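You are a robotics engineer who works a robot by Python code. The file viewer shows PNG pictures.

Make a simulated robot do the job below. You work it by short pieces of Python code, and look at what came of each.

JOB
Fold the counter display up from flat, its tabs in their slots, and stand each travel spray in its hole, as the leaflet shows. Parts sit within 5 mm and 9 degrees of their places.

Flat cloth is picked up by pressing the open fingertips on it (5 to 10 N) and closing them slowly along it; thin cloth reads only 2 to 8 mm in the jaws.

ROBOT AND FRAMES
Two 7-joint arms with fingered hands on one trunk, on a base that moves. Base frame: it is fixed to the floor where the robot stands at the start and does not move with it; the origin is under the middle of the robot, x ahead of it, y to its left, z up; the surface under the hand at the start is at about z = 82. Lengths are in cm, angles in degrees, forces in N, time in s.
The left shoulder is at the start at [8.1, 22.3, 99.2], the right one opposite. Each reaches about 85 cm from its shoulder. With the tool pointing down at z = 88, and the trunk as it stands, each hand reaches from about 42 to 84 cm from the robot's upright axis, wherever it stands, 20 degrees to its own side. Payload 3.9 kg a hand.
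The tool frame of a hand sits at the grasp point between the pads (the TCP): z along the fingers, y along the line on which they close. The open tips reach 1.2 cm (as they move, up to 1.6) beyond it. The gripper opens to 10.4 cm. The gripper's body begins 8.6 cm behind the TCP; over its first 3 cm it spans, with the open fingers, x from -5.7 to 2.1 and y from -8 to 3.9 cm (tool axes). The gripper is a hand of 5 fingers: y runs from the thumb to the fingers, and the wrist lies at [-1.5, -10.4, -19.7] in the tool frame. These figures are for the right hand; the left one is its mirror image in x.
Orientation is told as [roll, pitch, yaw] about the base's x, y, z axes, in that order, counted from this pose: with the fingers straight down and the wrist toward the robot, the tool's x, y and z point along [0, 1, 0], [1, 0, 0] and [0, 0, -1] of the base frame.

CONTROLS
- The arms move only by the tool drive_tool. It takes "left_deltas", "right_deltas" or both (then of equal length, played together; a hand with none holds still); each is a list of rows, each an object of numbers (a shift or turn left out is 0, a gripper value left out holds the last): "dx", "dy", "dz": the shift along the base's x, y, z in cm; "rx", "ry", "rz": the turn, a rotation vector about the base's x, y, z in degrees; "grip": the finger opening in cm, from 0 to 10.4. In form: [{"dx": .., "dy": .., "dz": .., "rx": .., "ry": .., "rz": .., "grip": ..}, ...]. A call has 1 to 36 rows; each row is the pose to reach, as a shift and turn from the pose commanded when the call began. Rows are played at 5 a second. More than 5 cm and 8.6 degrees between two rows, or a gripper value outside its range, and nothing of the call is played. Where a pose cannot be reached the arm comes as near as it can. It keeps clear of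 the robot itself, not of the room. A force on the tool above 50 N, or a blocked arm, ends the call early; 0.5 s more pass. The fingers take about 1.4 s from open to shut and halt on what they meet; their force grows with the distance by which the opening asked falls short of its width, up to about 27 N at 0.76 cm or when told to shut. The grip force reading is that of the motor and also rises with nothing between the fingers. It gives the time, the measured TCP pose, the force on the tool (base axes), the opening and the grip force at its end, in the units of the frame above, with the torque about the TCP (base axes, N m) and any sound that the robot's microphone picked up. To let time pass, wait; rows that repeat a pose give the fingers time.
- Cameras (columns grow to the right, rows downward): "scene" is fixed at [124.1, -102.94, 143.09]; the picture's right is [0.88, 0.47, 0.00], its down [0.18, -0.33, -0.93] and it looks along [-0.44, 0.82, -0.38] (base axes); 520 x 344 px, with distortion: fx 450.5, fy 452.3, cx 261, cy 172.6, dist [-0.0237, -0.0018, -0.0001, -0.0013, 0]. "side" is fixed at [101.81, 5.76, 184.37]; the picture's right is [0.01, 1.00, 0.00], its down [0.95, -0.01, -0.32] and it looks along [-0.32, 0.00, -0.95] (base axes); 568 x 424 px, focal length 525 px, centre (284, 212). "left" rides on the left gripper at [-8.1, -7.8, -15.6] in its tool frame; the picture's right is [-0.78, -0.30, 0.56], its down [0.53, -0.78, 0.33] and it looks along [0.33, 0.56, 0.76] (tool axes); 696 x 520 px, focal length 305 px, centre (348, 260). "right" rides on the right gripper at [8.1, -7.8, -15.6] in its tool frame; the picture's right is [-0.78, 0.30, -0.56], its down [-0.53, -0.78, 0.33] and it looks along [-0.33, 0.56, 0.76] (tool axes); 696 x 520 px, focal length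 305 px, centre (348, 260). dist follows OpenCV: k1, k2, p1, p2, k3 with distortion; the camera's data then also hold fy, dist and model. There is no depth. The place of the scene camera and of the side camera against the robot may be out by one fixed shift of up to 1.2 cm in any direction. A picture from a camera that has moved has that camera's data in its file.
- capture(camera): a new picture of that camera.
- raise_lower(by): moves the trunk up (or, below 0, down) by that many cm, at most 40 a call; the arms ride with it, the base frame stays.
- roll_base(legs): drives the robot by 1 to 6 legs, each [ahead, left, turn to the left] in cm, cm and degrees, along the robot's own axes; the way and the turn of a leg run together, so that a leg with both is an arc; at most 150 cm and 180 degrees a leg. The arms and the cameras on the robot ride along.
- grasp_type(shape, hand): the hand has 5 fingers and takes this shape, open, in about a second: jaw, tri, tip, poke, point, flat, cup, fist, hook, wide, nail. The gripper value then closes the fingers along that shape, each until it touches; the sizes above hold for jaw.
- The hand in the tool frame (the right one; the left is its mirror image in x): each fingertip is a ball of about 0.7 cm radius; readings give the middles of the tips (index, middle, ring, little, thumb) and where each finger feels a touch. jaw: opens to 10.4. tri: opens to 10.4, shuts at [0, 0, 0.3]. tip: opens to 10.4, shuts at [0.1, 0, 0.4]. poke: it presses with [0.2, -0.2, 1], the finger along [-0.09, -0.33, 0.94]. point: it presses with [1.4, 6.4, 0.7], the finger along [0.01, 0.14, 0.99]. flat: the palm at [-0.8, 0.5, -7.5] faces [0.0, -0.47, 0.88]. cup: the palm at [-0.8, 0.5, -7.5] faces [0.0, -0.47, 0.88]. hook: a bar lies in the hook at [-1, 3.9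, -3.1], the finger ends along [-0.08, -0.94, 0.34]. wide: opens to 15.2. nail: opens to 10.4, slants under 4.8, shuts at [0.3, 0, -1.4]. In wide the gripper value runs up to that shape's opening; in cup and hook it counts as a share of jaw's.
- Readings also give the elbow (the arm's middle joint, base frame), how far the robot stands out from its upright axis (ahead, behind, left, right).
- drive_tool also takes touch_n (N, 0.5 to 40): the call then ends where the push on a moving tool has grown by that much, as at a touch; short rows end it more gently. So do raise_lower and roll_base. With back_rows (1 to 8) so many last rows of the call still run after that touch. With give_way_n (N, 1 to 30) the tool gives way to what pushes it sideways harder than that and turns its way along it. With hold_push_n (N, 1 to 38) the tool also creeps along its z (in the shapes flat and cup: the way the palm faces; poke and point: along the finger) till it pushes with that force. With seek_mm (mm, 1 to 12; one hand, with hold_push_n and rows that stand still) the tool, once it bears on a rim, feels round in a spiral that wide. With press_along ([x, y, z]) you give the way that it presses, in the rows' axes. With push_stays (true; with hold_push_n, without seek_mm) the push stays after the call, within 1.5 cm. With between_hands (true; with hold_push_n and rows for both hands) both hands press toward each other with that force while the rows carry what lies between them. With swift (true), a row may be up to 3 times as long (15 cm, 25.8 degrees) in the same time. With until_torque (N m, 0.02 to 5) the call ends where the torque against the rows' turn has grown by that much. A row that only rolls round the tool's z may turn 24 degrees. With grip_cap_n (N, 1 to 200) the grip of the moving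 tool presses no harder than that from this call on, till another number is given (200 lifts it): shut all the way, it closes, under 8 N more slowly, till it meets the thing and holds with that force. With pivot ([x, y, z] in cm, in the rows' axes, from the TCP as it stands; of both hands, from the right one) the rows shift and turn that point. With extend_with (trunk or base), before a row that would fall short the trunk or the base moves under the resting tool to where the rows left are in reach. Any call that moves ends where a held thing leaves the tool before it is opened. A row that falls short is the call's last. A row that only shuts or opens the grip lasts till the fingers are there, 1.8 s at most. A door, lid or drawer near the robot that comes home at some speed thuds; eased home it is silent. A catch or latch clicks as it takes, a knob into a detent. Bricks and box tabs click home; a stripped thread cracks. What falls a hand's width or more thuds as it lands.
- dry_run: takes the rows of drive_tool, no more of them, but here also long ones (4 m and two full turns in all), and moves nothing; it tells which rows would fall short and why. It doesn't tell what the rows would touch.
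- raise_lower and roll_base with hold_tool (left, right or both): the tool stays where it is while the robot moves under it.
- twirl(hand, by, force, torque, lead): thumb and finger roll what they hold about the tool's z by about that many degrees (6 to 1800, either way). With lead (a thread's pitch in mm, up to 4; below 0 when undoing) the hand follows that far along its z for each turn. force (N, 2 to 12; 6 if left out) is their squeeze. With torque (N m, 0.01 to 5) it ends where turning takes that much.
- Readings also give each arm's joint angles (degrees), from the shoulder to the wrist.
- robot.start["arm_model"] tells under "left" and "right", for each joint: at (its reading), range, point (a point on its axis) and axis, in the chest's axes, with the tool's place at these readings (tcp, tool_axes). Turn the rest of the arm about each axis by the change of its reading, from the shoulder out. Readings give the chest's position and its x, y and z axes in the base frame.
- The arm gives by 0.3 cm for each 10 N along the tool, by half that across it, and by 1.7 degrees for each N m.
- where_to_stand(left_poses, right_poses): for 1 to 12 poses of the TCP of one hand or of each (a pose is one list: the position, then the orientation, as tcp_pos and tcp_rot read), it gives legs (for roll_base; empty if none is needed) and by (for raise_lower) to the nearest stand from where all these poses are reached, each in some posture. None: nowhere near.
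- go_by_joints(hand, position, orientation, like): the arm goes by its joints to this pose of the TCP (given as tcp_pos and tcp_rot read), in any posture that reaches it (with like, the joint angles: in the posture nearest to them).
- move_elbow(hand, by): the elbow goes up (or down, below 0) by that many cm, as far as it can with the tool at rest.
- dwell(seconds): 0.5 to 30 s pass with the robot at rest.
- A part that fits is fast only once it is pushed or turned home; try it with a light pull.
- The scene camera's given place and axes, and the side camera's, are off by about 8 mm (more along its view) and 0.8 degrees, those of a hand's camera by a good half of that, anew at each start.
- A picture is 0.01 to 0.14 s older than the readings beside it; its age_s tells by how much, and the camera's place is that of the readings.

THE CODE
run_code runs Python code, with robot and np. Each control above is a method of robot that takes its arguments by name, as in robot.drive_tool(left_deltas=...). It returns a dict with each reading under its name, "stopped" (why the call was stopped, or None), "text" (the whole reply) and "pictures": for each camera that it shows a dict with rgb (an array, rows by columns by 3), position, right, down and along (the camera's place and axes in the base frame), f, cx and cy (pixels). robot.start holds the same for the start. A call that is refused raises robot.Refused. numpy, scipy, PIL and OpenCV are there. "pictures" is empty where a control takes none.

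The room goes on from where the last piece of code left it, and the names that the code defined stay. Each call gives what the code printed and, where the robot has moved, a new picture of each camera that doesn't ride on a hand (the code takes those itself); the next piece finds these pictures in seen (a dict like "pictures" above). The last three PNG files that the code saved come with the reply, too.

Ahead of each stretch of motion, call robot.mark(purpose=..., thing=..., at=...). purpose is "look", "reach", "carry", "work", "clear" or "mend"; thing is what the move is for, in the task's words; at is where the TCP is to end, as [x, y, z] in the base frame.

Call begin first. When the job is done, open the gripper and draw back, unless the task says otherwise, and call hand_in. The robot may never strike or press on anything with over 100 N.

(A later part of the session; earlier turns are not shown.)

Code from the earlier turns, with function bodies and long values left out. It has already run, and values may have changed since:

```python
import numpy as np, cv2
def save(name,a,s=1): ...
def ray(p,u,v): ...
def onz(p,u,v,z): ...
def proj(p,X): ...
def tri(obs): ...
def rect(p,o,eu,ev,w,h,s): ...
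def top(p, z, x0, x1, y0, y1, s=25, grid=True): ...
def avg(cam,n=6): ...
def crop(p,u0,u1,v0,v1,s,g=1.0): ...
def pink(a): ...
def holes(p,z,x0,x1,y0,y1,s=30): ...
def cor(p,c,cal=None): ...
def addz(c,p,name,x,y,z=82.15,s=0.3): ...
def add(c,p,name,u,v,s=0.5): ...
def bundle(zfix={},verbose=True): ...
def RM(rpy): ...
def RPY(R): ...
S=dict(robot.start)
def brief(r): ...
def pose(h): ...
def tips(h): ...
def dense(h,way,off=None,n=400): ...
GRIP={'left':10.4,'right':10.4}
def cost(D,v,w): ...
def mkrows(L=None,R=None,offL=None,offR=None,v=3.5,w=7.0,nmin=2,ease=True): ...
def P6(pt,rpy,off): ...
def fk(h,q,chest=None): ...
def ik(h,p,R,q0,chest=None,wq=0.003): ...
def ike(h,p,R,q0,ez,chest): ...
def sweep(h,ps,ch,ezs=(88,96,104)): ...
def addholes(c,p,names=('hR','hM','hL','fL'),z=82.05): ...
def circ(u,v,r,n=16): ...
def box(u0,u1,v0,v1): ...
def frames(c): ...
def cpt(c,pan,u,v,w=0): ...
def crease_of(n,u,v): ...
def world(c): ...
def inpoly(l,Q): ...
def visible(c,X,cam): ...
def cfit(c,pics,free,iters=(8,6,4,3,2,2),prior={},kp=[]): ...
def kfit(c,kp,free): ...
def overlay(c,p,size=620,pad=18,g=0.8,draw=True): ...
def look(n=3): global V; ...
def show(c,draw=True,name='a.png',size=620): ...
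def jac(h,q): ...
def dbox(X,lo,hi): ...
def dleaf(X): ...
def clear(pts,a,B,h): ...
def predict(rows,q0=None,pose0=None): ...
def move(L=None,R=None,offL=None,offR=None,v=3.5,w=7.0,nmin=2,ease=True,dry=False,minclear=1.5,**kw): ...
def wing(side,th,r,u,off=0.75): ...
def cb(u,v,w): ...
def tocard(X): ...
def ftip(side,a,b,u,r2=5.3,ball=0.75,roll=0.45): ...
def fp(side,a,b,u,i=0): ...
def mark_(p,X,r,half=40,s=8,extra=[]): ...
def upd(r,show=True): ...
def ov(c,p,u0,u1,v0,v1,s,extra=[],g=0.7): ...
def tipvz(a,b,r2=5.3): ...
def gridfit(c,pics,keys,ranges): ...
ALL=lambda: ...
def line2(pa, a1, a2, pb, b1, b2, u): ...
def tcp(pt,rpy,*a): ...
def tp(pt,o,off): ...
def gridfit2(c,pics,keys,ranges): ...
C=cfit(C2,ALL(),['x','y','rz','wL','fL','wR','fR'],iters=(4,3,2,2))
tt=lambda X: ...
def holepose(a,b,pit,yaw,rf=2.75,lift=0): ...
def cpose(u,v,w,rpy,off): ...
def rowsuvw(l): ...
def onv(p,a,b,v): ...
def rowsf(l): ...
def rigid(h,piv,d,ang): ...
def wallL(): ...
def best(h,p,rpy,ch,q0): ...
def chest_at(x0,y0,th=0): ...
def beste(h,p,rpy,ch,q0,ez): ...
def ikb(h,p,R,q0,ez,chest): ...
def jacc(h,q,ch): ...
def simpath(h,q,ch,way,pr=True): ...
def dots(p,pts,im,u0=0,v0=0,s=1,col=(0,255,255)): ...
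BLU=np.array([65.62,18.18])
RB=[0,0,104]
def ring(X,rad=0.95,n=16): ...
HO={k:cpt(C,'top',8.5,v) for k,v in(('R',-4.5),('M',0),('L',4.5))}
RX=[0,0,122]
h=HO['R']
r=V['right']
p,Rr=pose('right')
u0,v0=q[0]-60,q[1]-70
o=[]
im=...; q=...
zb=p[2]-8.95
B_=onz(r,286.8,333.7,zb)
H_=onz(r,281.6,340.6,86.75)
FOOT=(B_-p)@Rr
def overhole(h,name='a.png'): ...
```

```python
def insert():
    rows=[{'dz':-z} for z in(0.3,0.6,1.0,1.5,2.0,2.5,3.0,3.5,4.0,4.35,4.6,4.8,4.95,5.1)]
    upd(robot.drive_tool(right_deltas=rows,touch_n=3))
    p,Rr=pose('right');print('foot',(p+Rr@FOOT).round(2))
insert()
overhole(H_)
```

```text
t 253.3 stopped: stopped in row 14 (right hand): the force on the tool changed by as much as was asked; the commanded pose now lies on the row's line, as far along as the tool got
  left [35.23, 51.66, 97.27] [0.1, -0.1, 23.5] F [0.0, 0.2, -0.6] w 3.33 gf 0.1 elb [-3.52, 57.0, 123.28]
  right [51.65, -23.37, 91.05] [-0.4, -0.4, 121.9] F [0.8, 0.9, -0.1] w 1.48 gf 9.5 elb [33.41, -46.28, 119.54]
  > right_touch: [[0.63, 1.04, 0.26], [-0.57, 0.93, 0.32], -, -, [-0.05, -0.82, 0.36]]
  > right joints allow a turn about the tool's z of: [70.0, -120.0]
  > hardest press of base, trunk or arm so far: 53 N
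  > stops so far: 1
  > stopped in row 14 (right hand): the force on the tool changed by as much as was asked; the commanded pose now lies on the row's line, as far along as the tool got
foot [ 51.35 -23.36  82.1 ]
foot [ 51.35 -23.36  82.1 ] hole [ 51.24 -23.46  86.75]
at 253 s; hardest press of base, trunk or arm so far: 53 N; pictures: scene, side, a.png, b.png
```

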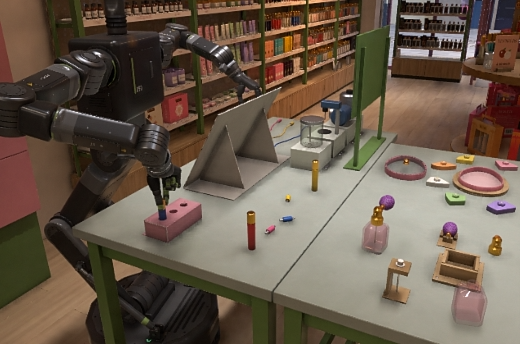

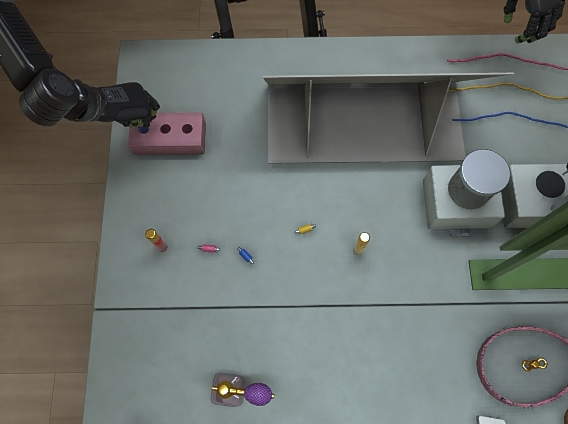

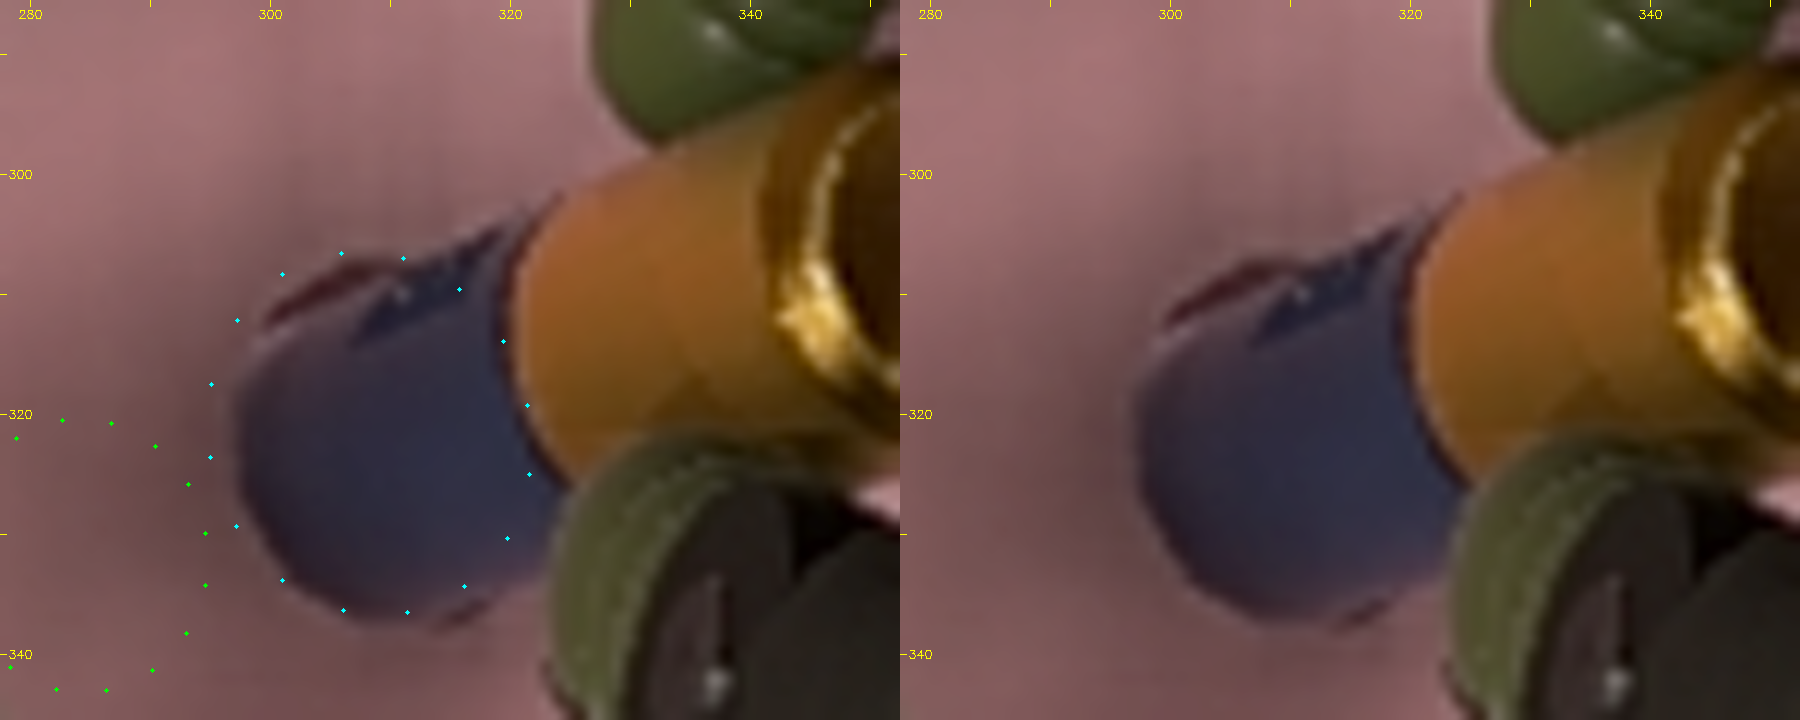

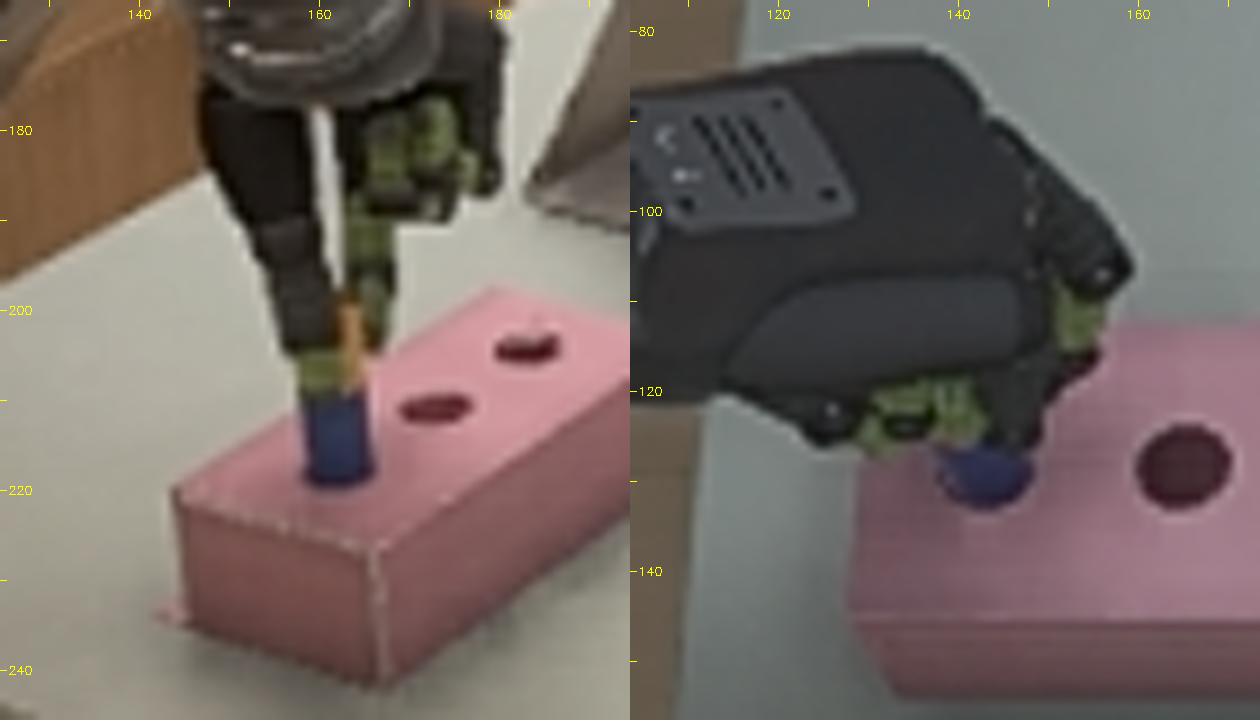

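```python
p,Rr=pose('right')
robot.mark(purpose='clear',thing='blue travel spray',at=[round(float(x),1) for x in p+[0,0,4.5]])
upd(robot.drive_tool(right_deltas=[{'grip':3.6}]));GRIP['right']=3.6
print(S['right_fingertips'])
YEL=np.array([76.46,20.35]);RY=[0,0,80];OFFG=np.array([0.17,0.15,0])
robot.mark(purpose='reach',thing='yellow travel spray',at=[76.6,20.2,91.0])
w=[(p+[0,0,3.0],RX,3.8),(p+[1.5,1.0,5.6],[0,0,120],4.2),([63,-11,98],[0,0,102],4.6),([73.5,4,97.5],[0,0,87],4.8),([*YEL,94.6],RY,4.8)]
move(R=w,v=3,minclear=2)
look(3);r=V['right']
q=proj(r,np.array([*YEL,88])).astype(int);u0,v0=q[0]-90,q[1]-80
im=crop(r,u0,u0+200,v0,v0+160,6,0.8)
dots(r,ring([*YEL,92.2])+ring([*YEL,82])+list(tips('right')),im,u0,v0,6);save('a.png',im);print(S['right_fingertips'])
c=cfit(C,[V['scene'],V['side']],['x','y','rz'],iters=(4,3,2,2))
```

```text
t 255.0 stopped: None
  left [35.22, 51.67, 97.27] [0.1, -0.1, 23.5] F [0.3, -0.1, 0.1] w 3.33 gf 0.0 elb [-3.52, 57.0, 123.28]
  right [51.65, -23.37, 91.05] [-0.4, -0.4, 121.9] F [0.3, 0.7, -0.2] w 3.68 gf 0.1 elb [33.41, -46.28, 119.54]
  > left_mean force: [-0.09, -0.05, -0.05]
  > right_mean force: [0.0, 0.05, 0.07]
  > right joints allow a turn about the tool's z of: [70.0, -120.0]
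  > hardest press of base, trunk or arm so far: 53 N
  > stops so far: 1
[[0.87, 2.44, 0.31], [-0.8, 2.5, 0.31], [-2.48, -0.77, -5.64], [-3.66, -0.91, -6.31], [0.01, -2.57, 0.33]]
  pred right q [ 81.   7. -79.  39.  99. -59. -42.] elb [ 53. -10. 116.] wr [ 76.  10. 114.] clear table 15.5 leaflet 6.0 margin 30.0
t 260.5 stopped: None
  left [35.34, 51.83, 97.29] [0.1, 0.0, 23.5] F [-0.6, 0.1, 0.5] w 3.33 gf 0.1 elb [-3.59, 56.99, 122.97]
  right [76.43, 20.17, 94.53] [0.4, 0.1, 80.2] F [0.6, 0.9, -0.3] w 4.8 gf 0.0 elb [53.59, -10.73, 115.34]
  > right joints allow a turn about the tool's z of: [120.0, -10.0]
  > hardest press of base, trunk or arm so far: 53 N
  > stops so far: 1
  q right [79.9, 8.3, -76.9, 41.1, 98.0, -59.8, -41.3]
[[0.76, 3.15, 0.39], [-0.89, 3.07, 0.37], [-2.42, -0.66, -5.55], [-3.57, -0.84, -6.17], [-0.04, -3.19, 0.34]]
{'x': 55.11, 'y': -18.78, 'z': 82.1, 'rx': 0.0, 'ry': 0.0, 'rz': -0.31, 'wL': 92.0, 'fL': 86.0, 'wR': 91.0, 'fR': 84.0, 'back': 89.01, 'top': 93.62, 'front': 86.33} n [312, 261] med 0.25
at 260 s; hardest press of base, trunk or arm so far: 53 N; pictures: scene, side, a.png
```

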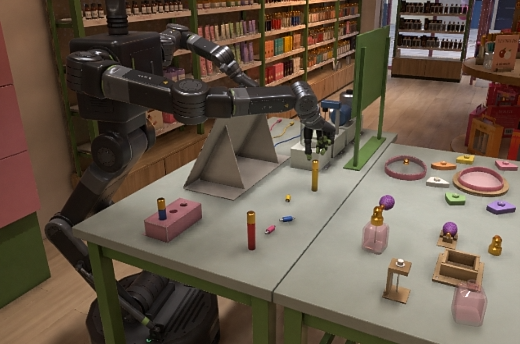

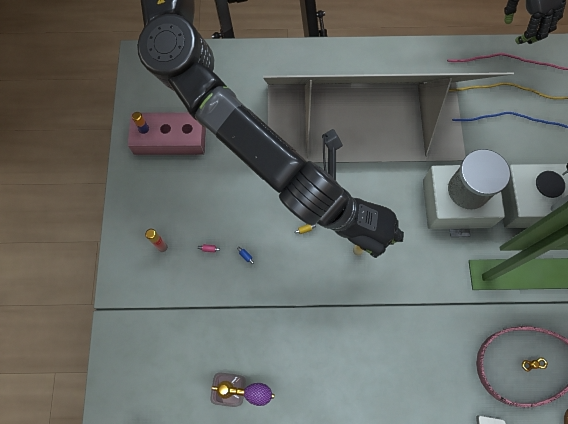

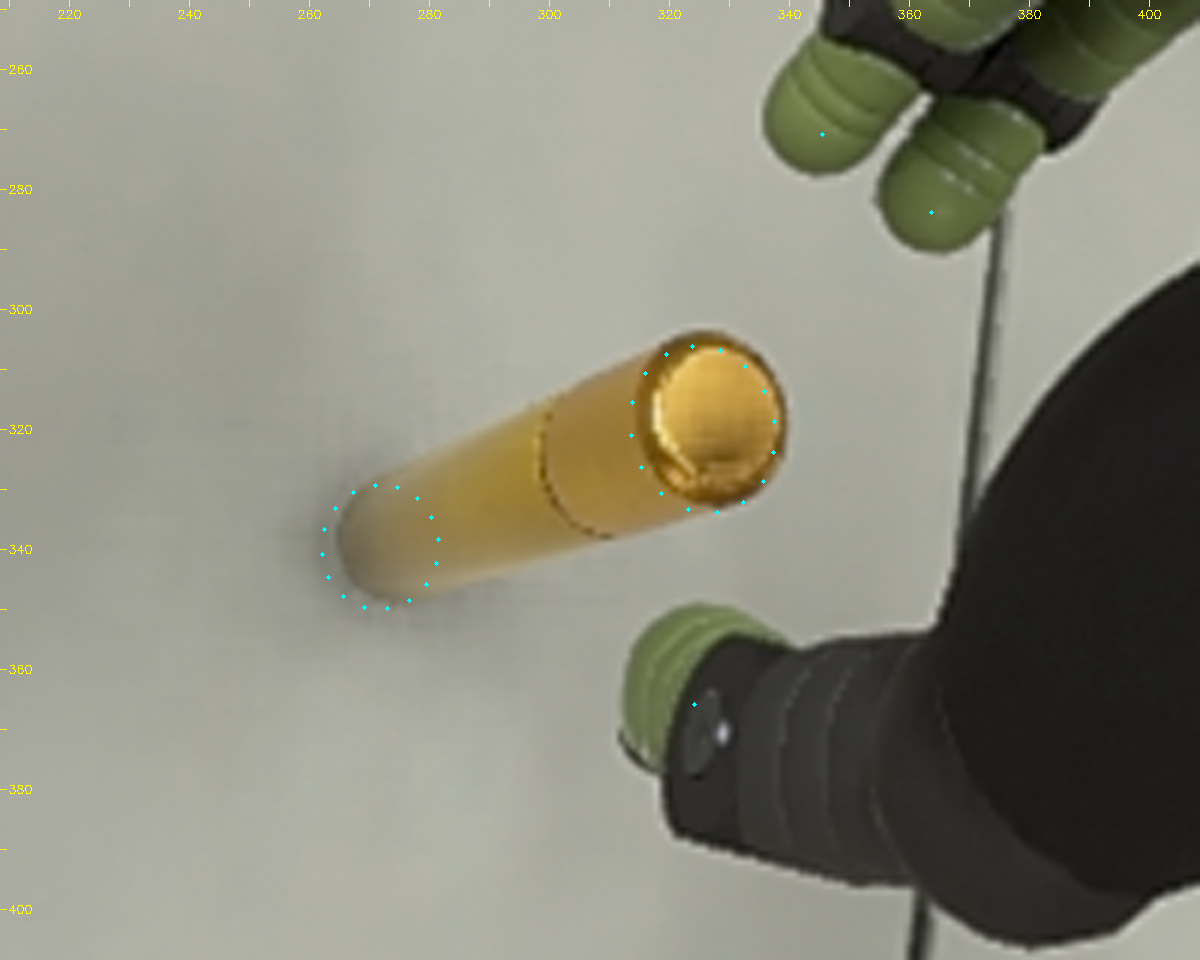

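```python
C.update(x=c['x']-0.1,y=c['y']-0.05,rz=c['rz'])
move(R=[([76.56,20.07,92.8],RY,4.1),([76.56,20.07,90.9],RY,3.4)],v=1.2,minclear=2)
r_=upd(robot.drive_tool(right_deltas=[{'grip':0.8}]));GRIP['right']=0.8
ok=1.2<S['right_width']<1.9 and S['right_grip_force']>3
print(ok,S['right_fingertips'])
if ok:
    p,Rr=pose('right');ZG=p[2]
    h=cpt(C,'top',8.5,0)+[0,0,0.1]
    robot.mark(purpose='carry',thing='yellow travel spray to the middle hole',at=[round(float(h[0]),1),round(float(h[1]),1),91.1])
    move(R=[(p+[-0.2,-0.4,2.6],RY),([74,10,97.6],[0,0,85]),([68,-4,98.6],[0,0,100]),([56,-15.5,98.2],[0,0,117]),([h[0]+0.3,h[1]-0.1,96.7],RX)],v=3,minclear=2)
    FOOT=np.array([0.31,0.1,ZG-82.04])
    look(4);r=V['right'];p,Rr=pose('right')
    q=proj(r,h).astype(int);u0,v0=q[0]-50,q[1]-55
    im=crop(r,u0,u0+140,v0,v0+110,9,0.8)
    dots(r,ring(h,1.1),im,u0,v0,9);dots(r,ring(p+Rr@FOOT),im,u0,v0,9,(0,255,0));save('a.png',im);print(proj(r,h),proj(r,p+Rr@FOOT),p+Rr@FOOT,h)
```

```text
pred right q [ 77.   7. -77.  38.  98. -57. -44.] elb [ 53. -10. 114.] wr [ 76.   9. 111.] clear table 14.6 leaflet 4.7 margin 30.0
t 262.1 stopped: None
  left [35.34, 51.84, 97.28] [0.1, 0.0, 23.5] F [0.4, -0.3, -0.5] w 3.33 gf 0.1 elb [-3.65, 56.78, 122.96]
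  right [76.57, 20.1, 90.95] [0.1, -0.3, 79.8] F [0.3, -0.4, 0.4] w 3.29 gf 0.1 elb [53.58, -10.19, 113.73]
  > right joints allow a turn about the tool's z of: [120.0, -10.0]
  > hardest press of base, trunk or arm so far: 53 N
  > stops so far: 1
  q right [77.0, 7.0, -78.4, 37.8, 99.2, -56.1, -44.6]
t 263.5 stopped: None
  left [35.34, 51.84, 97.28] [0.1, 0.0, 23.5] F [-0.3, 0.5, -0.3] w 3.33 gf 0.1 elb [-3.65, 56.78, 122.96]
  right [76.58, 20.09, 90.95] [0.1, -0.3, 79.8] F [-0.1, -0.4, 0.4] w 1.36 gf 10.2 elb [53.58, -10.19, 113.73]
  > left_mean force: [-0.07, -0.09, -0.22]
  > right_mean force: [-0.22, -0.02, 0.05]
  > right_touch: [[0.63, 0.94, 0.45], [-0.65, 0.99, 0.36], -, -, [0.11, -0.91, 0.25]]
  > right joints allow a turn about the tool's z of: [120.0, -10.0]
  > hardest press of base, trunk or arm so far: 53 N
  > stops so far: 1
True [[0.87, 1.27, 0.41], [-0.89, 1.4, 0.38], [-2.49, -0.8, -5.99], [-3.55, -0.83, -6.51], [-0.06, -1.41, 0.21]]
  pred right q [ 66.  83. -72. 112. 122. -80. -85.] elb [ 35. -46. 119.] wr [ 58. -27. 116.] clear table 15.3 leaflet 5.1 margin 32.0
t 268.8 stopped: None
  left [35.28, 51.61, 97.28] [0.1, -0.1, 23.5] F [0.3, 0.6, -1.1] w 3.33 gf 0.1 elb [-3.64, 56.86, 122.9]
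  right [51.81, -18.81, 96.73] [-0.2, 0.4, 121.9] F [0.5, 0.5, -1.7] w 1.24 gf 9.8 elb [34.77, -45.67, 118.98]
  > right_touch: [[0.51, 0.89, 0.42], [-0.61, 1.01, 0.42], -, -, [-0.14, -0.98, 0.32]]
  > right joints allow a turn about the tool's z of: [90.0, -130.0]
  > hardest press of base, trunk or arm so far: 53 N
  > stops so far: 1
  q right [66.3, 82.8, -71.6, 112.1, 121.4, -79.7, -84.0]
[280.22 333.44] [284.5  333.23] [ 51.55 -18.93  87.82] [ 51.48 -18.81  86.75]
at 269 s; hardest press of base, trunk or arm so far: 53 N; pictures: scene, side, a.png
```

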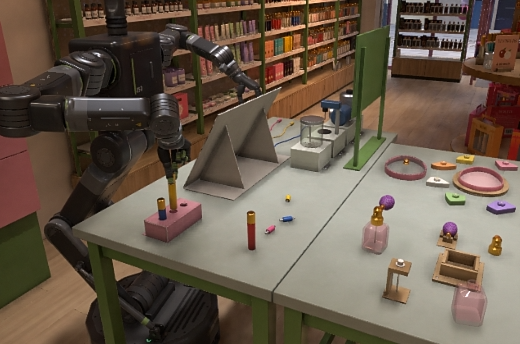

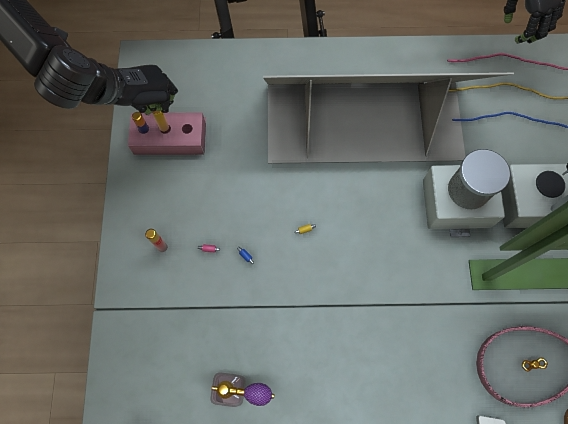

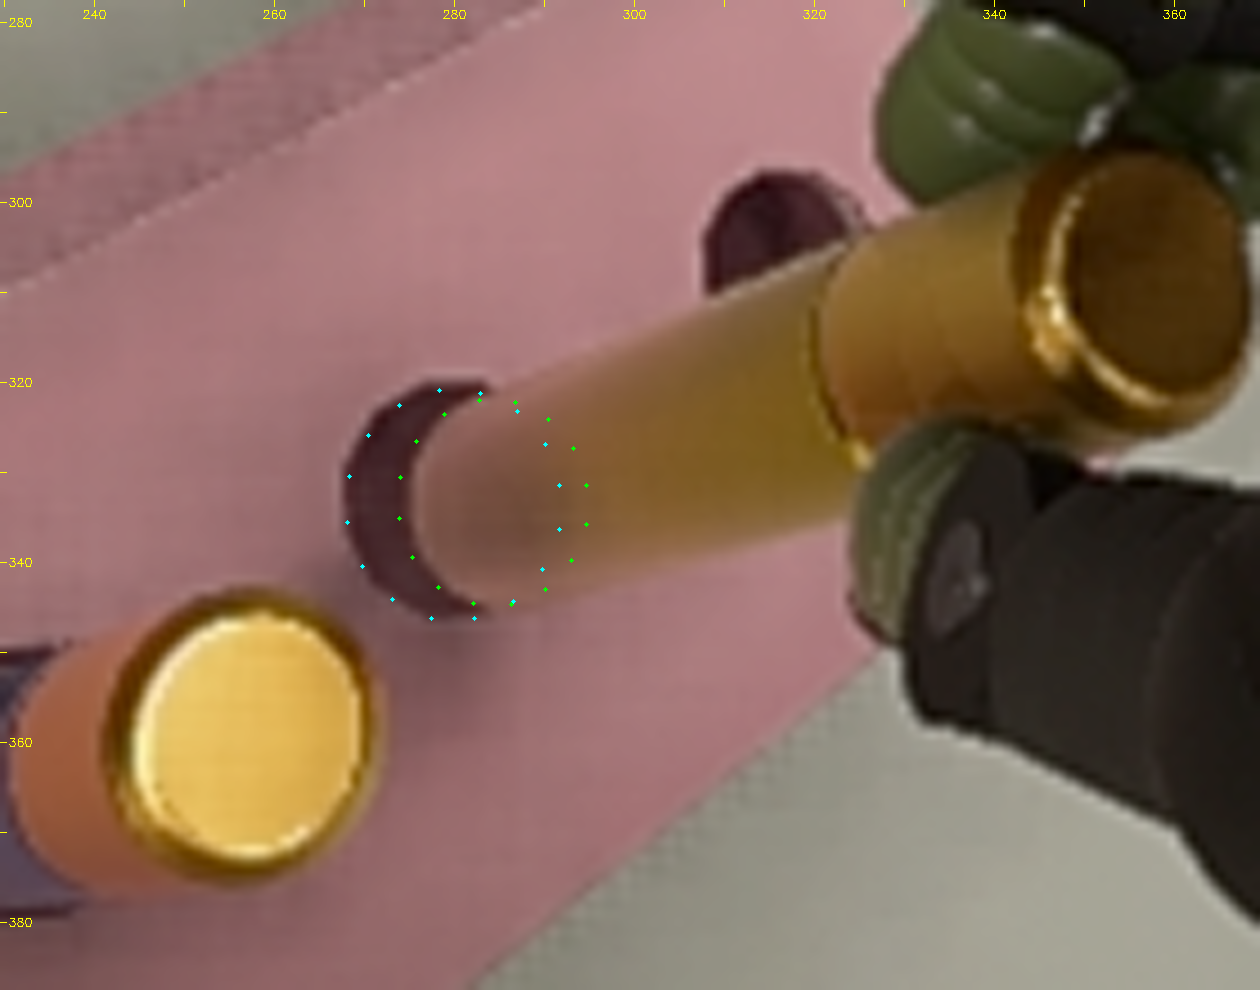

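```python
zb=(p+Rr@FOOT)[2]
B_=onz(r,285.6,333.4,zb);H_=onz(r,279.5,332.8,86.75);print(B_,H_,H_-B_)
FOOT=(B_-p)@Rr
move(R=[(H_+[0,0,0.3],None)],offR=FOOT,v=0.6)
overhole(H_)
```

```text
[ 51.62 -18.84  87.82] [ 51.39 -18.83  86.75] [-0.22  0.01 -1.07]
  pred right q [ 65.  83. -72. 112. 121. -79. -85.] elb [ 35. -46. 119.] wr [ 58. -27. 116.] clear table 19.5 leaflet 16.5 margin 32.0
t 269.5 stopped: None
  left [35.27, 51.61, 97.28] [0.1, -0.1, 23.5] F [-0.1, -1.0, -0.3] w 3.33 gf 0.0 elb [-3.64, 56.86, 122.9]
  right [51.61, -18.96, 96.11] [-0.3, 0.5, 122.0] F [1.3, -0.1, -0.3] w 1.25 gf 10.2 elb [35.18, -45.63, 118.8]
  > right_touch: [[0.42, 0.81, 0.4], [-0.55, 1.04, 0.42], -, -, [-0.08, -0.89, 0.29]]
  > right joints allow a turn about the tool's z of: [90.0, -130.0]
  > hardest press of base, trunk or arm so far: 53 N
  > stops so far: 1
  q right [65.5, 82.9, -72.0, 112.3, 120.9, -78.7, -84.6]
foot [ 51.44 -19.    87.2 ] hole [ 51.39 -18.83  86.75]
at 269 s; hardest press of base, trunk or arm so far: 53 N; pictures: scene, side, a.png, b.png
```

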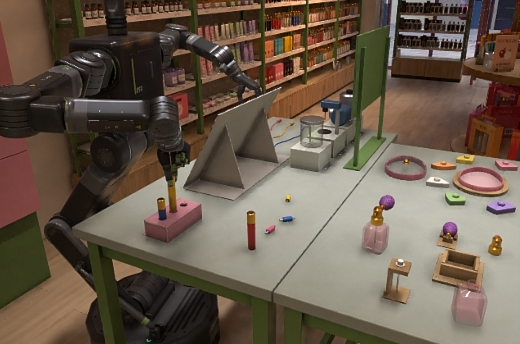

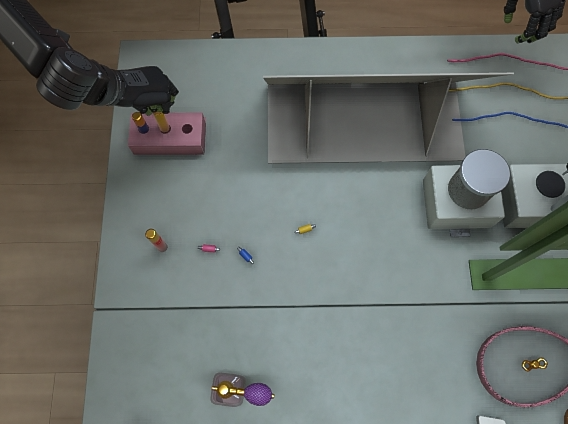

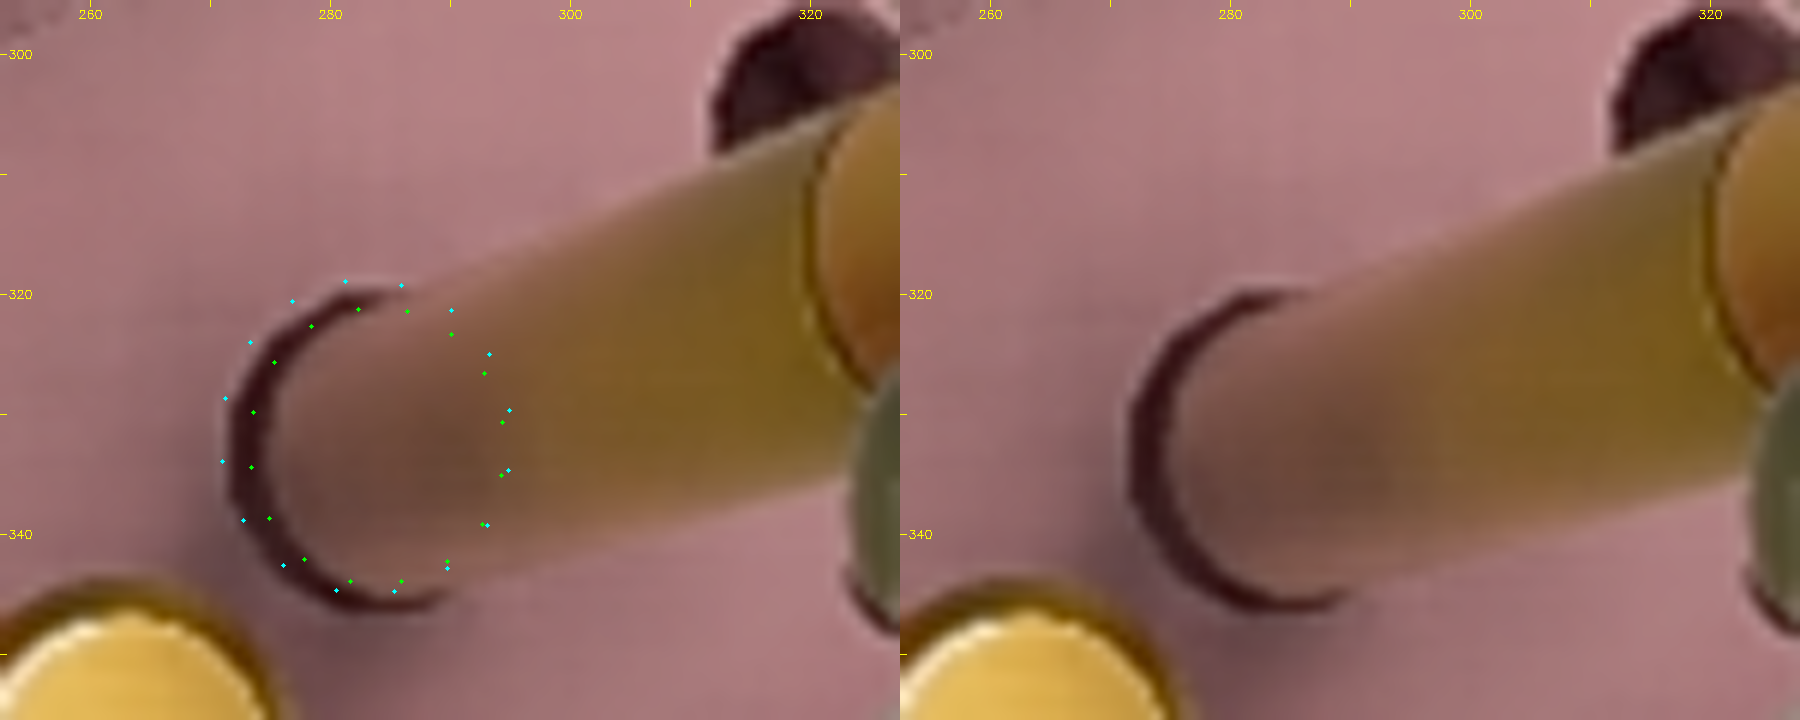

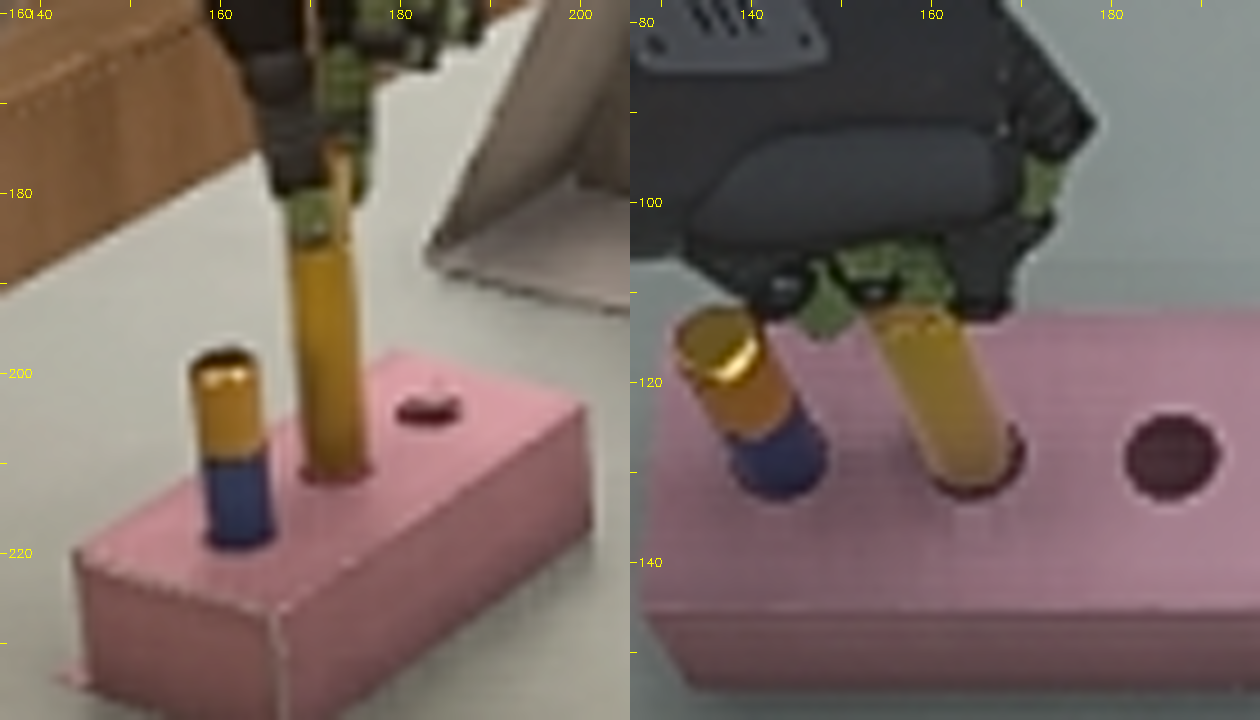

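```python
def insert():
    p,Rr=pose('right');D=(p+Rr@FOOT)[2]-82.1
    zs=[z for z in(0.3,0.6,1.0,1.5,2.0,2.5,3.0,3.5,4.0,4.4) if z<D-0.6]+[D-0.45,D-0.2,D,D+0.15,D+0.3]
    upd(robot.drive_tool(right_deltas=[{'dz':-round(float(z),2)} for z in zs],touch_n=3))
    p,Rr=pose('right');f=p+Rr@FOOT;print('foot',f.round(2));return f[2]<82.45
if insert():
    p,Rr=pose('right')
    robot.mark(purpose='clear',thing='yellow travel spray',at=[round(float(x),1) for x in p+[0,0,4.5]])
    upd(robot.drive_tool(right_deltas=[{'grip':3.4}]));GRIP['right']=3.4
    RED=np.array([75.57,-18.6]);RD=[0,0,92]
    robot.mark(purpose='reach',thing='red travel spray',at=[75.7,-18.8,91.0])
    w=[(p+[0,0,3.0],RX,3.6),(p+[2.0,0.1,5.4],[0,0,120],4.1),([68,-18.7,96.8],[0,0,100],4.7),([RED[0]+0.1,RED[1]-0.2,94.6],RD,4.8)]
    move(R=w,v=3,minclear=2)
    look(3);r=V['right']
    q=proj(r,np.array([*RED,88])).astype(int);u0,v0=q[0]-90,q[1]-80
    im=crop(r,u0,u0+200,v0,v0+160,6,0.8)
    dots(r,ring([*RED,92.2])+ring([*RED,82])+list(tips('right')),im,u0,v0,6);save('a.png',im)
    c=cfit(C,[V['scene'],V['side']],['x','y','rz'],iters=(4,3,2,2))
```

```text
t 272.7 stopped: stopped in row 14 (right hand): the force on the tool changed by as much as was asked; the commanded pose now lies on the row's line, as far along as the tool got
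  left [35.28, 51.61, 97.28] [0.1, -0.1, 23.5] F [-0.2, 0.5, 0.3] w 3.33 gf 0.0 elb [-3.64, 56.86, 122.9]
  right [51.63, -18.74, 91.13] [-0.2, 0.4, 122.0] F [0.2, 0.5, 0.6] w 1.24 gf 10.3 elb [35.53, -45.31, 117.97]
  > right_touch: [[0.63, 0.89, 0.46], [-0.61, 0.89, 0.41], -, -, [0.13, -0.97, 0.33]]
  > right joints allow a turn about the tool's z of: [70.0, -130.0]
  > hardest press of base, trunk or arm so far: 53 N
  > stops so far: 1
  > stopped in row 14 (right hand): the force on the tool changed by as much as was asked; the commanded pose now lies on the row's line, as far along as the tool got
foot [ 51.44 -18.78  82.22]
t 274.5 stopped: None
  left [35.27, 51.61, 97.28] [0.1, -0.1, 23.5] F [-0.2, 0.2, 0.0] w 3.33 gf 0.0 elb [-3.64, 56.86, 122.9]
  right [51.61, -18.73, 91.15] [-0.2, 0.4, 122.0] F [-0.8, 0.1, 0.8] w 3.3 gf 0.0 elb [35.53, -45.31, 117.97]
  > left_mean force: [0.02, 0.04, -0.15]
  > right_mean force: [-0.04, -0.08, 0.17]
  > right joints allow a turn about the tool's z of: [70.0, -130.0]
  > hardest press of base, trunk or arm so far: 53 N
  > stops so far: 1
  pred right q [ 74.  52. -70.  55. 114. -82. -80.] elb [ 48. -35. 115.] wr [ 77. -29. 114.] clear table 15.7 leaflet 16.6 margin 33.0
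t 278.1 stopped: None
  left [35.31, 51.71, 97.25] [0.1, -0.1, 23.5] F [0.8, -0.4, -0.2] w 3.33 gf 0.0 elb [-3.85, 56.49, 122.59]
  right [75.78, -18.81, 94.35] [0.3, -0.2, 92.1] F [0.2, -0.5, 0.4] w 4.71 gf 0.0 elb [47.78, -35.19, 114.77]
  > right joints allow a turn about the tool's z of: [240.0, -40.0]
  > hardest press of base, trunk or arm so far: 53 N
  > stops so far: 1
  q right [73.6, 52.2, -69.1, 54.5, 114.0, -82.4, -80.4]
{'x': 55.11, 'y': -18.76, 'z': 82.1, 'rx': 0.0, 'ry': 0.0, 'rz': -0.3, 'wL': 92.0, 'fL': 86.0, 'wR': 91.0, 'fR': 84.0, 'back': 89.01, 'top': 93.62, 'front': 86.33} n [317, 290] med 0.25
at 278 s; hardest press of base, trunk or arm so far: 53 N; pictures: scene, side, a.png
```

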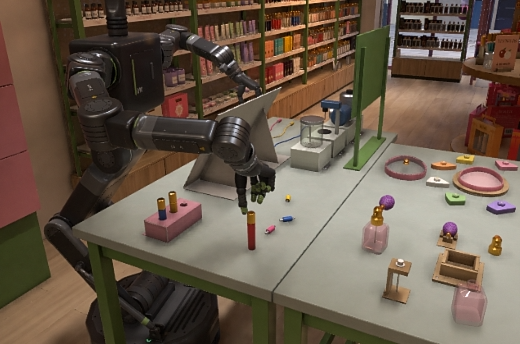

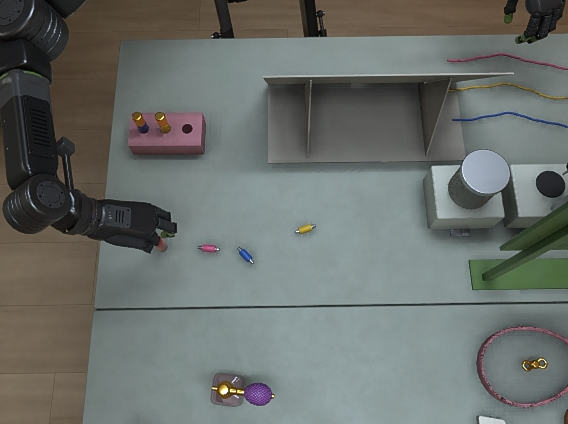

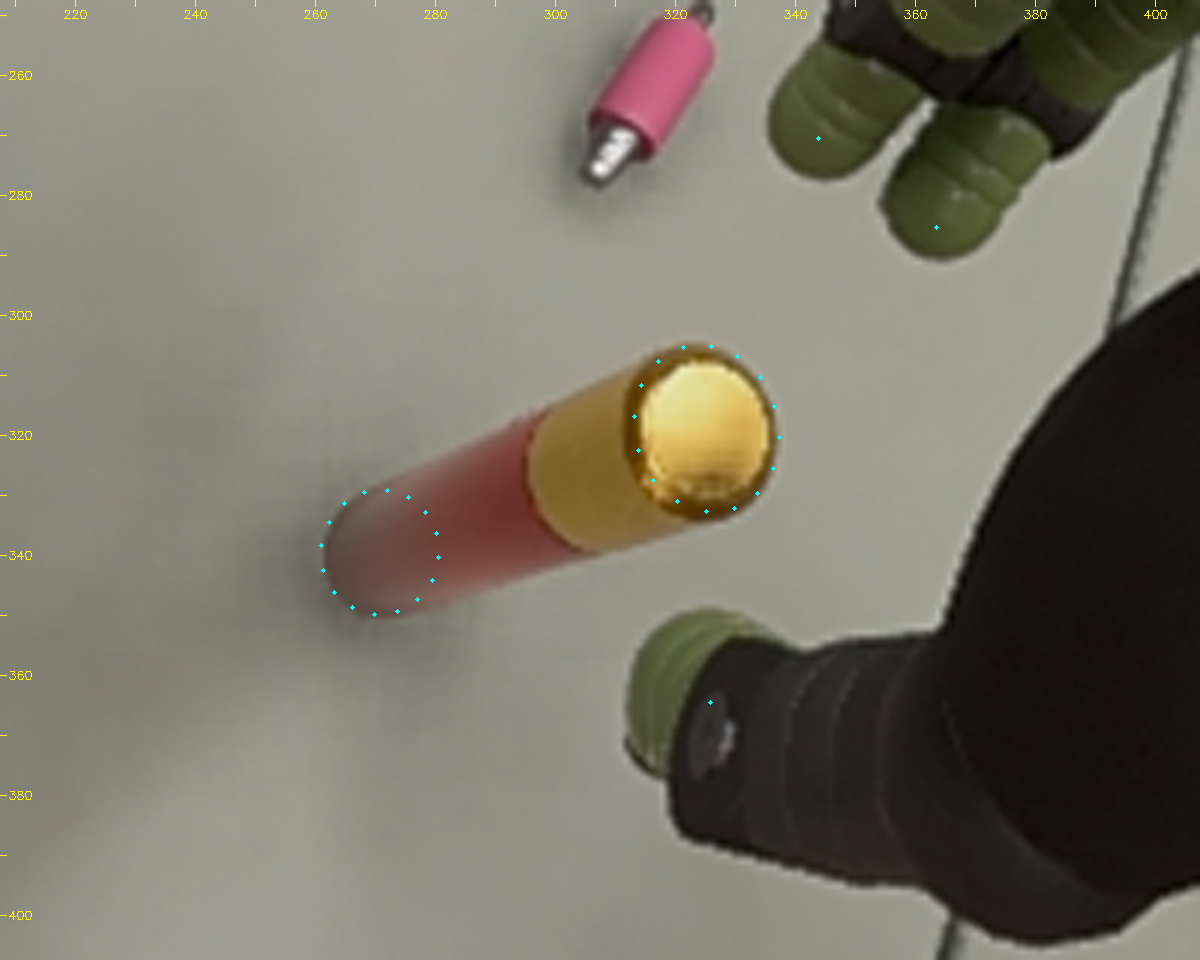

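```python
C.update(x=c['x']-0.15,y=c['y']-0.07,rz=c['rz'])
move(R=[([75.68,-19.0,92.8],RD,4.1),([75.68,-19.0,90.9],RD,3.4)],v=1.2,minclear=2)
r_=upd(robot.drive_tool(right_deltas=[{'grip':0.8}]));GRIP['right']=0.8
ok=1.1<S['right_width']<1.9 and S['right_grip_force']>3
print(ok,S['right_fingertips'])
if ok:
    p,Rr=pose('right');ZG=p[2]
    h=cpt(C,'top',8.5,4.5)+[0,0,0.1]
    robot.mark(purpose='carry',thing='red travel spray to the left hole',at=[round(float(h[0]),1),round(float(h[1]),1),91.1])
    move(R=[(p+[-0.3,0,2.5],RD),([68,-16.3,97.3],[0,0,103]),([57,-14.3,97.8],[0,0,118]),([h[0]+0.2,h[1]-0.05,96.7],RX)],v=3,minclear=2)
    FOOT=np.array([0.2,0.1,ZG-82.04])
    look(4);r=V['right'];p,Rr=pose('right')
    q=proj(r,h).astype(int);u0,v0=q[0]-50,q[1]-55
    im=crop(r,u0,u0+140,v0,v0+110,9,0.8)
    dots(r,ring(h,1.1),im,u0,v0,9);dots(r,ring(p+Rr@FOOT),im,u0,v0,9,(0,255,0));save('a.png',im);print(proj(r,h),proj(r,p+Rr@FOOT),p+Rr@FOOT,h)
```

```text
pred right q [ 70.  52. -69.  53. 114. -79. -83.] elb [ 48. -35. 114.] wr [ 77. -29. 111.] clear table 14.7 leaflet 28.1 margin 36.0
t 279.7 stopped: None
  left [35.31, 51.71, 97.24] [0.1, -0.1, 23.5] F [0.0, -0.6, 0.0] w 3.33 gf 0.2 elb [-3.69, 56.73, 123.06]
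  right [75.6, -19.0, 91.2] [-0.4, 0.0, 92.1] F [0.3, -0.2, -0.8] w 3.58 gf 3.7 elb [47.75, -35.0, 113.94]
  > right joints allow a turn about the tool's z of: [240.0, -30.0]
  > hardest press of base, trunk or arm so far: 53 N
  > stops so far: 1
  q right [70.5, 52.0, -70.6, 53.8, 115.0, -78.5, -83.7]
t 280.8 stopped: None
  left [35.32, 51.71, 97.25] [0.1, -0.1, 23.5] F [-0.5, 0.1, -0.1] w 3.33 gf 0.1 elb [-3.69, 56.73, 123.06]
  right [75.59, -19.02, 91.19] [-0.4, 0.0, 92.1] F [0.2, 0.0, 0.2] w 1.65 gf 6.8 elb [47.75, -35.0, 113.94]
  > left_mean force: [-0.2, -0.08, -0.03]
  > right_mean force: [-0.02, 0.14, 0.18]
  > right_touch: [[0.61, 0.91, 0.37], [-0.57, 1.12, 0.4], -, -, [-0.16, -0.8, 0.16]]
  > right joints allow a turn about the tool's z of: [240.0, -30.0]
  > hardest press of base, trunk or arm so far: 53 N
  > stops so far: 1
True [[0.92, 1.27, 0.4], [-0.81, 1.5, 0.32], [-2.54, -0.68, -5.96], [-3.62, -0.64, -6.61], [-0.05, -1.39, 0.22]]
  pred right q [ 67.  77. -71. 115. 119. -77. -77.] elb [ 37. -44. 118.] wr [ 58. -23. 117.] clear table 15.7 leaflet 12.2 margin 29.0
t 284.2 stopped: None
  left [35.17, 51.7, 97.24] [0.1, -0.1, 23.5] F [0.3, -0.3, 1.0] w 3.33 gf 0.2 elb [-3.74, 56.98, 122.86]
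  right [51.5, -14.43, 96.56] [-0.1, -0.1, 122.0] F [-0.1, 0.0, 0.2] w 1.62 gf 7.6 elb [37.4, -44.57, 117.78]
  > right_touch: [[0.5, 0.85, 0.36], [-0.61, 1.0, 0.34], -, -, [-0.06, -0.83, 0.18]]
  > right joints allow a turn about the tool's z of: [80.0, -140.0]
  > hardest press of base, trunk or arm so far: 53 N
  > stops so far: 1
  q right [63.9, 77.3, -68.5, 114.5, 118.6, -77.4, -76.6]
[283.65 335.88] [284.68 333.85] [ 51.28 -14.43  87.41] [ 51.45 -14.31  86.75]
at 284 s; hardest press of base, trunk or arm so far: 53 N; pictures: scene, side, a.png
```

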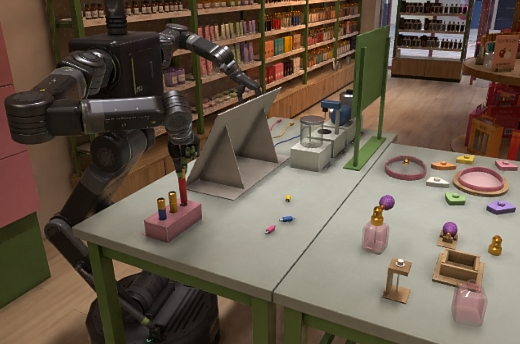

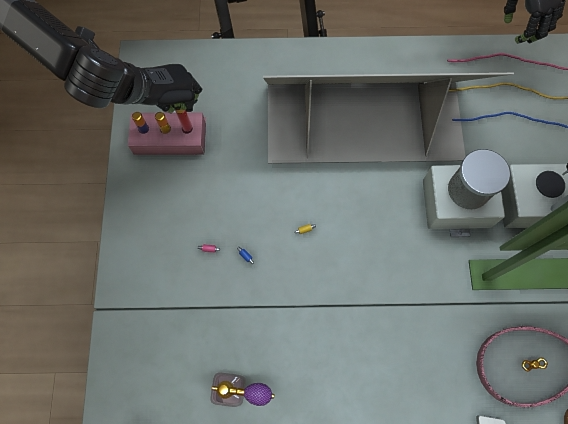

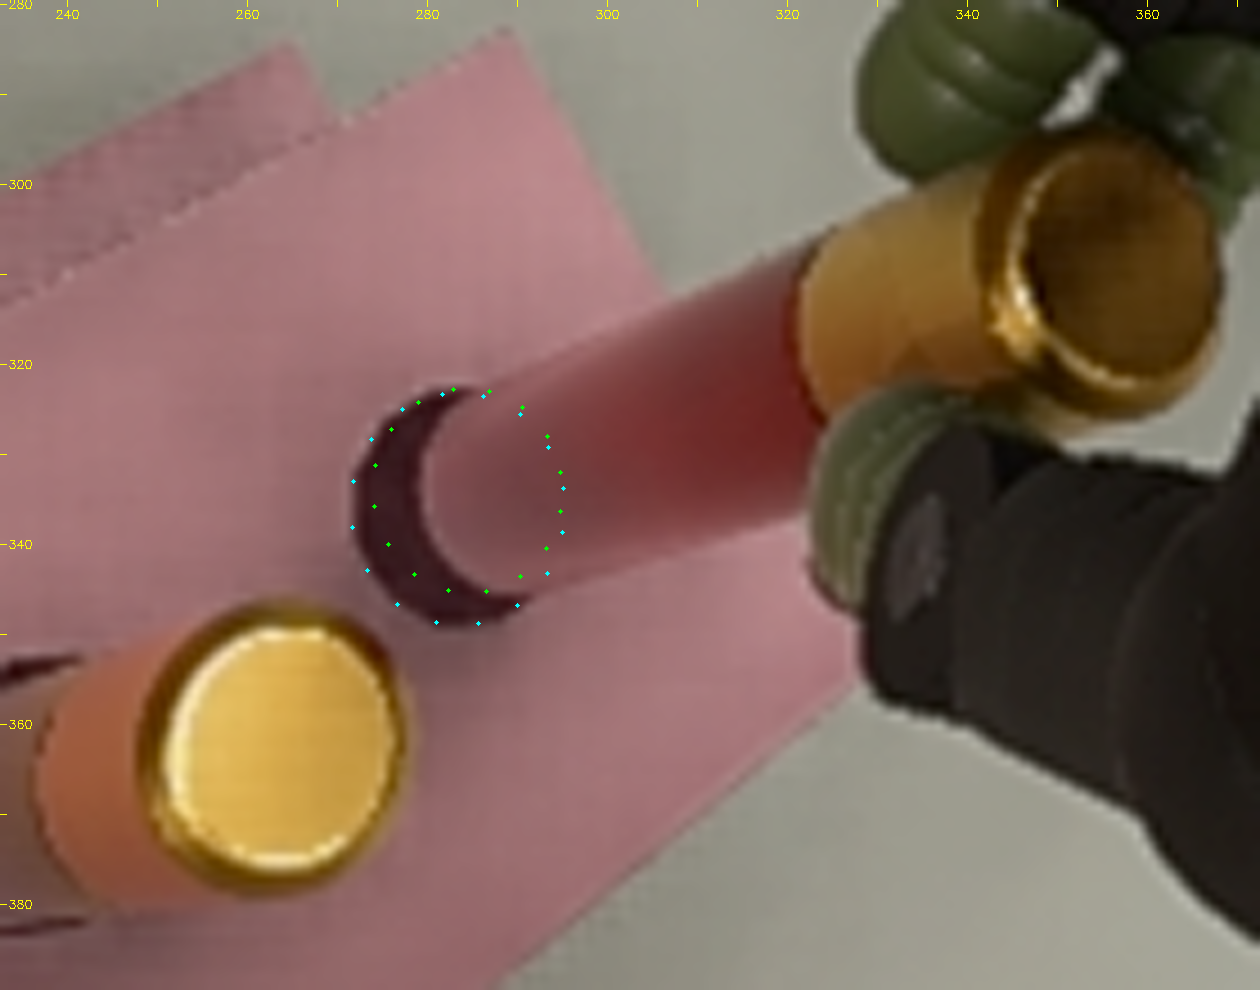

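```python
zb=p[2]-9.0
B_=onz(r,289.5,334.2,zb);H_=onz(r,283.5,335.8,86.75);print(B_,H_,H_-B_)
FOOT=(B_-p)@Rr
move(R=[(H_+[0,-0.03,0.3],None)],offR=FOOT,v=0.6)
overhole(H_)
```

```text
[ 51.52 -14.14  87.56] [ 51.43 -14.32  86.75] [-0.09 -0.18 -0.81]
  pred right q [ 63.  78. -69. 114. 118. -77. -77.] elb [ 37. -45. 118.] wr [ 58. -23. 116.] clear table 19.6 leaflet 12.3 margin 30.0
t 284.9 stopped: None
  left [35.17, 51.7, 97.25] [0.1, -0.1, 23.5] F [-0.7, 0.8, 0.0] w 3.33 gf 0.0 elb [-3.74, 56.98, 122.86]
  right [51.57, -14.58, 96.1] [-0.1, -0.1, 122.0] F [-0.6, 0.3, -0.3] w 1.62 gf 6.7 elb [37.53, -44.45, 117.61]
  > right_touch: [[0.46, 0.84, 0.37], [-0.62, 0.93, 0.35], -, -, [-0.11, -0.84, 0.21]]
  > right joints allow a turn about the tool's z of: [80.0, -140.0]
  > hardest press of base, trunk or arm so far: 53 N
  > stops so far: 1
  q right [63.4, 77.4, -68.7, 114.3, 118.4, -77.0, -77.2]
foot [ 51.59 -14.29  87.1 ] hole [ 51.43 -14.32  86.75]
at 285 s; hardest press of base, trunk or arm so far: 53 N; pictures: scene, side, a.png, b.png
```

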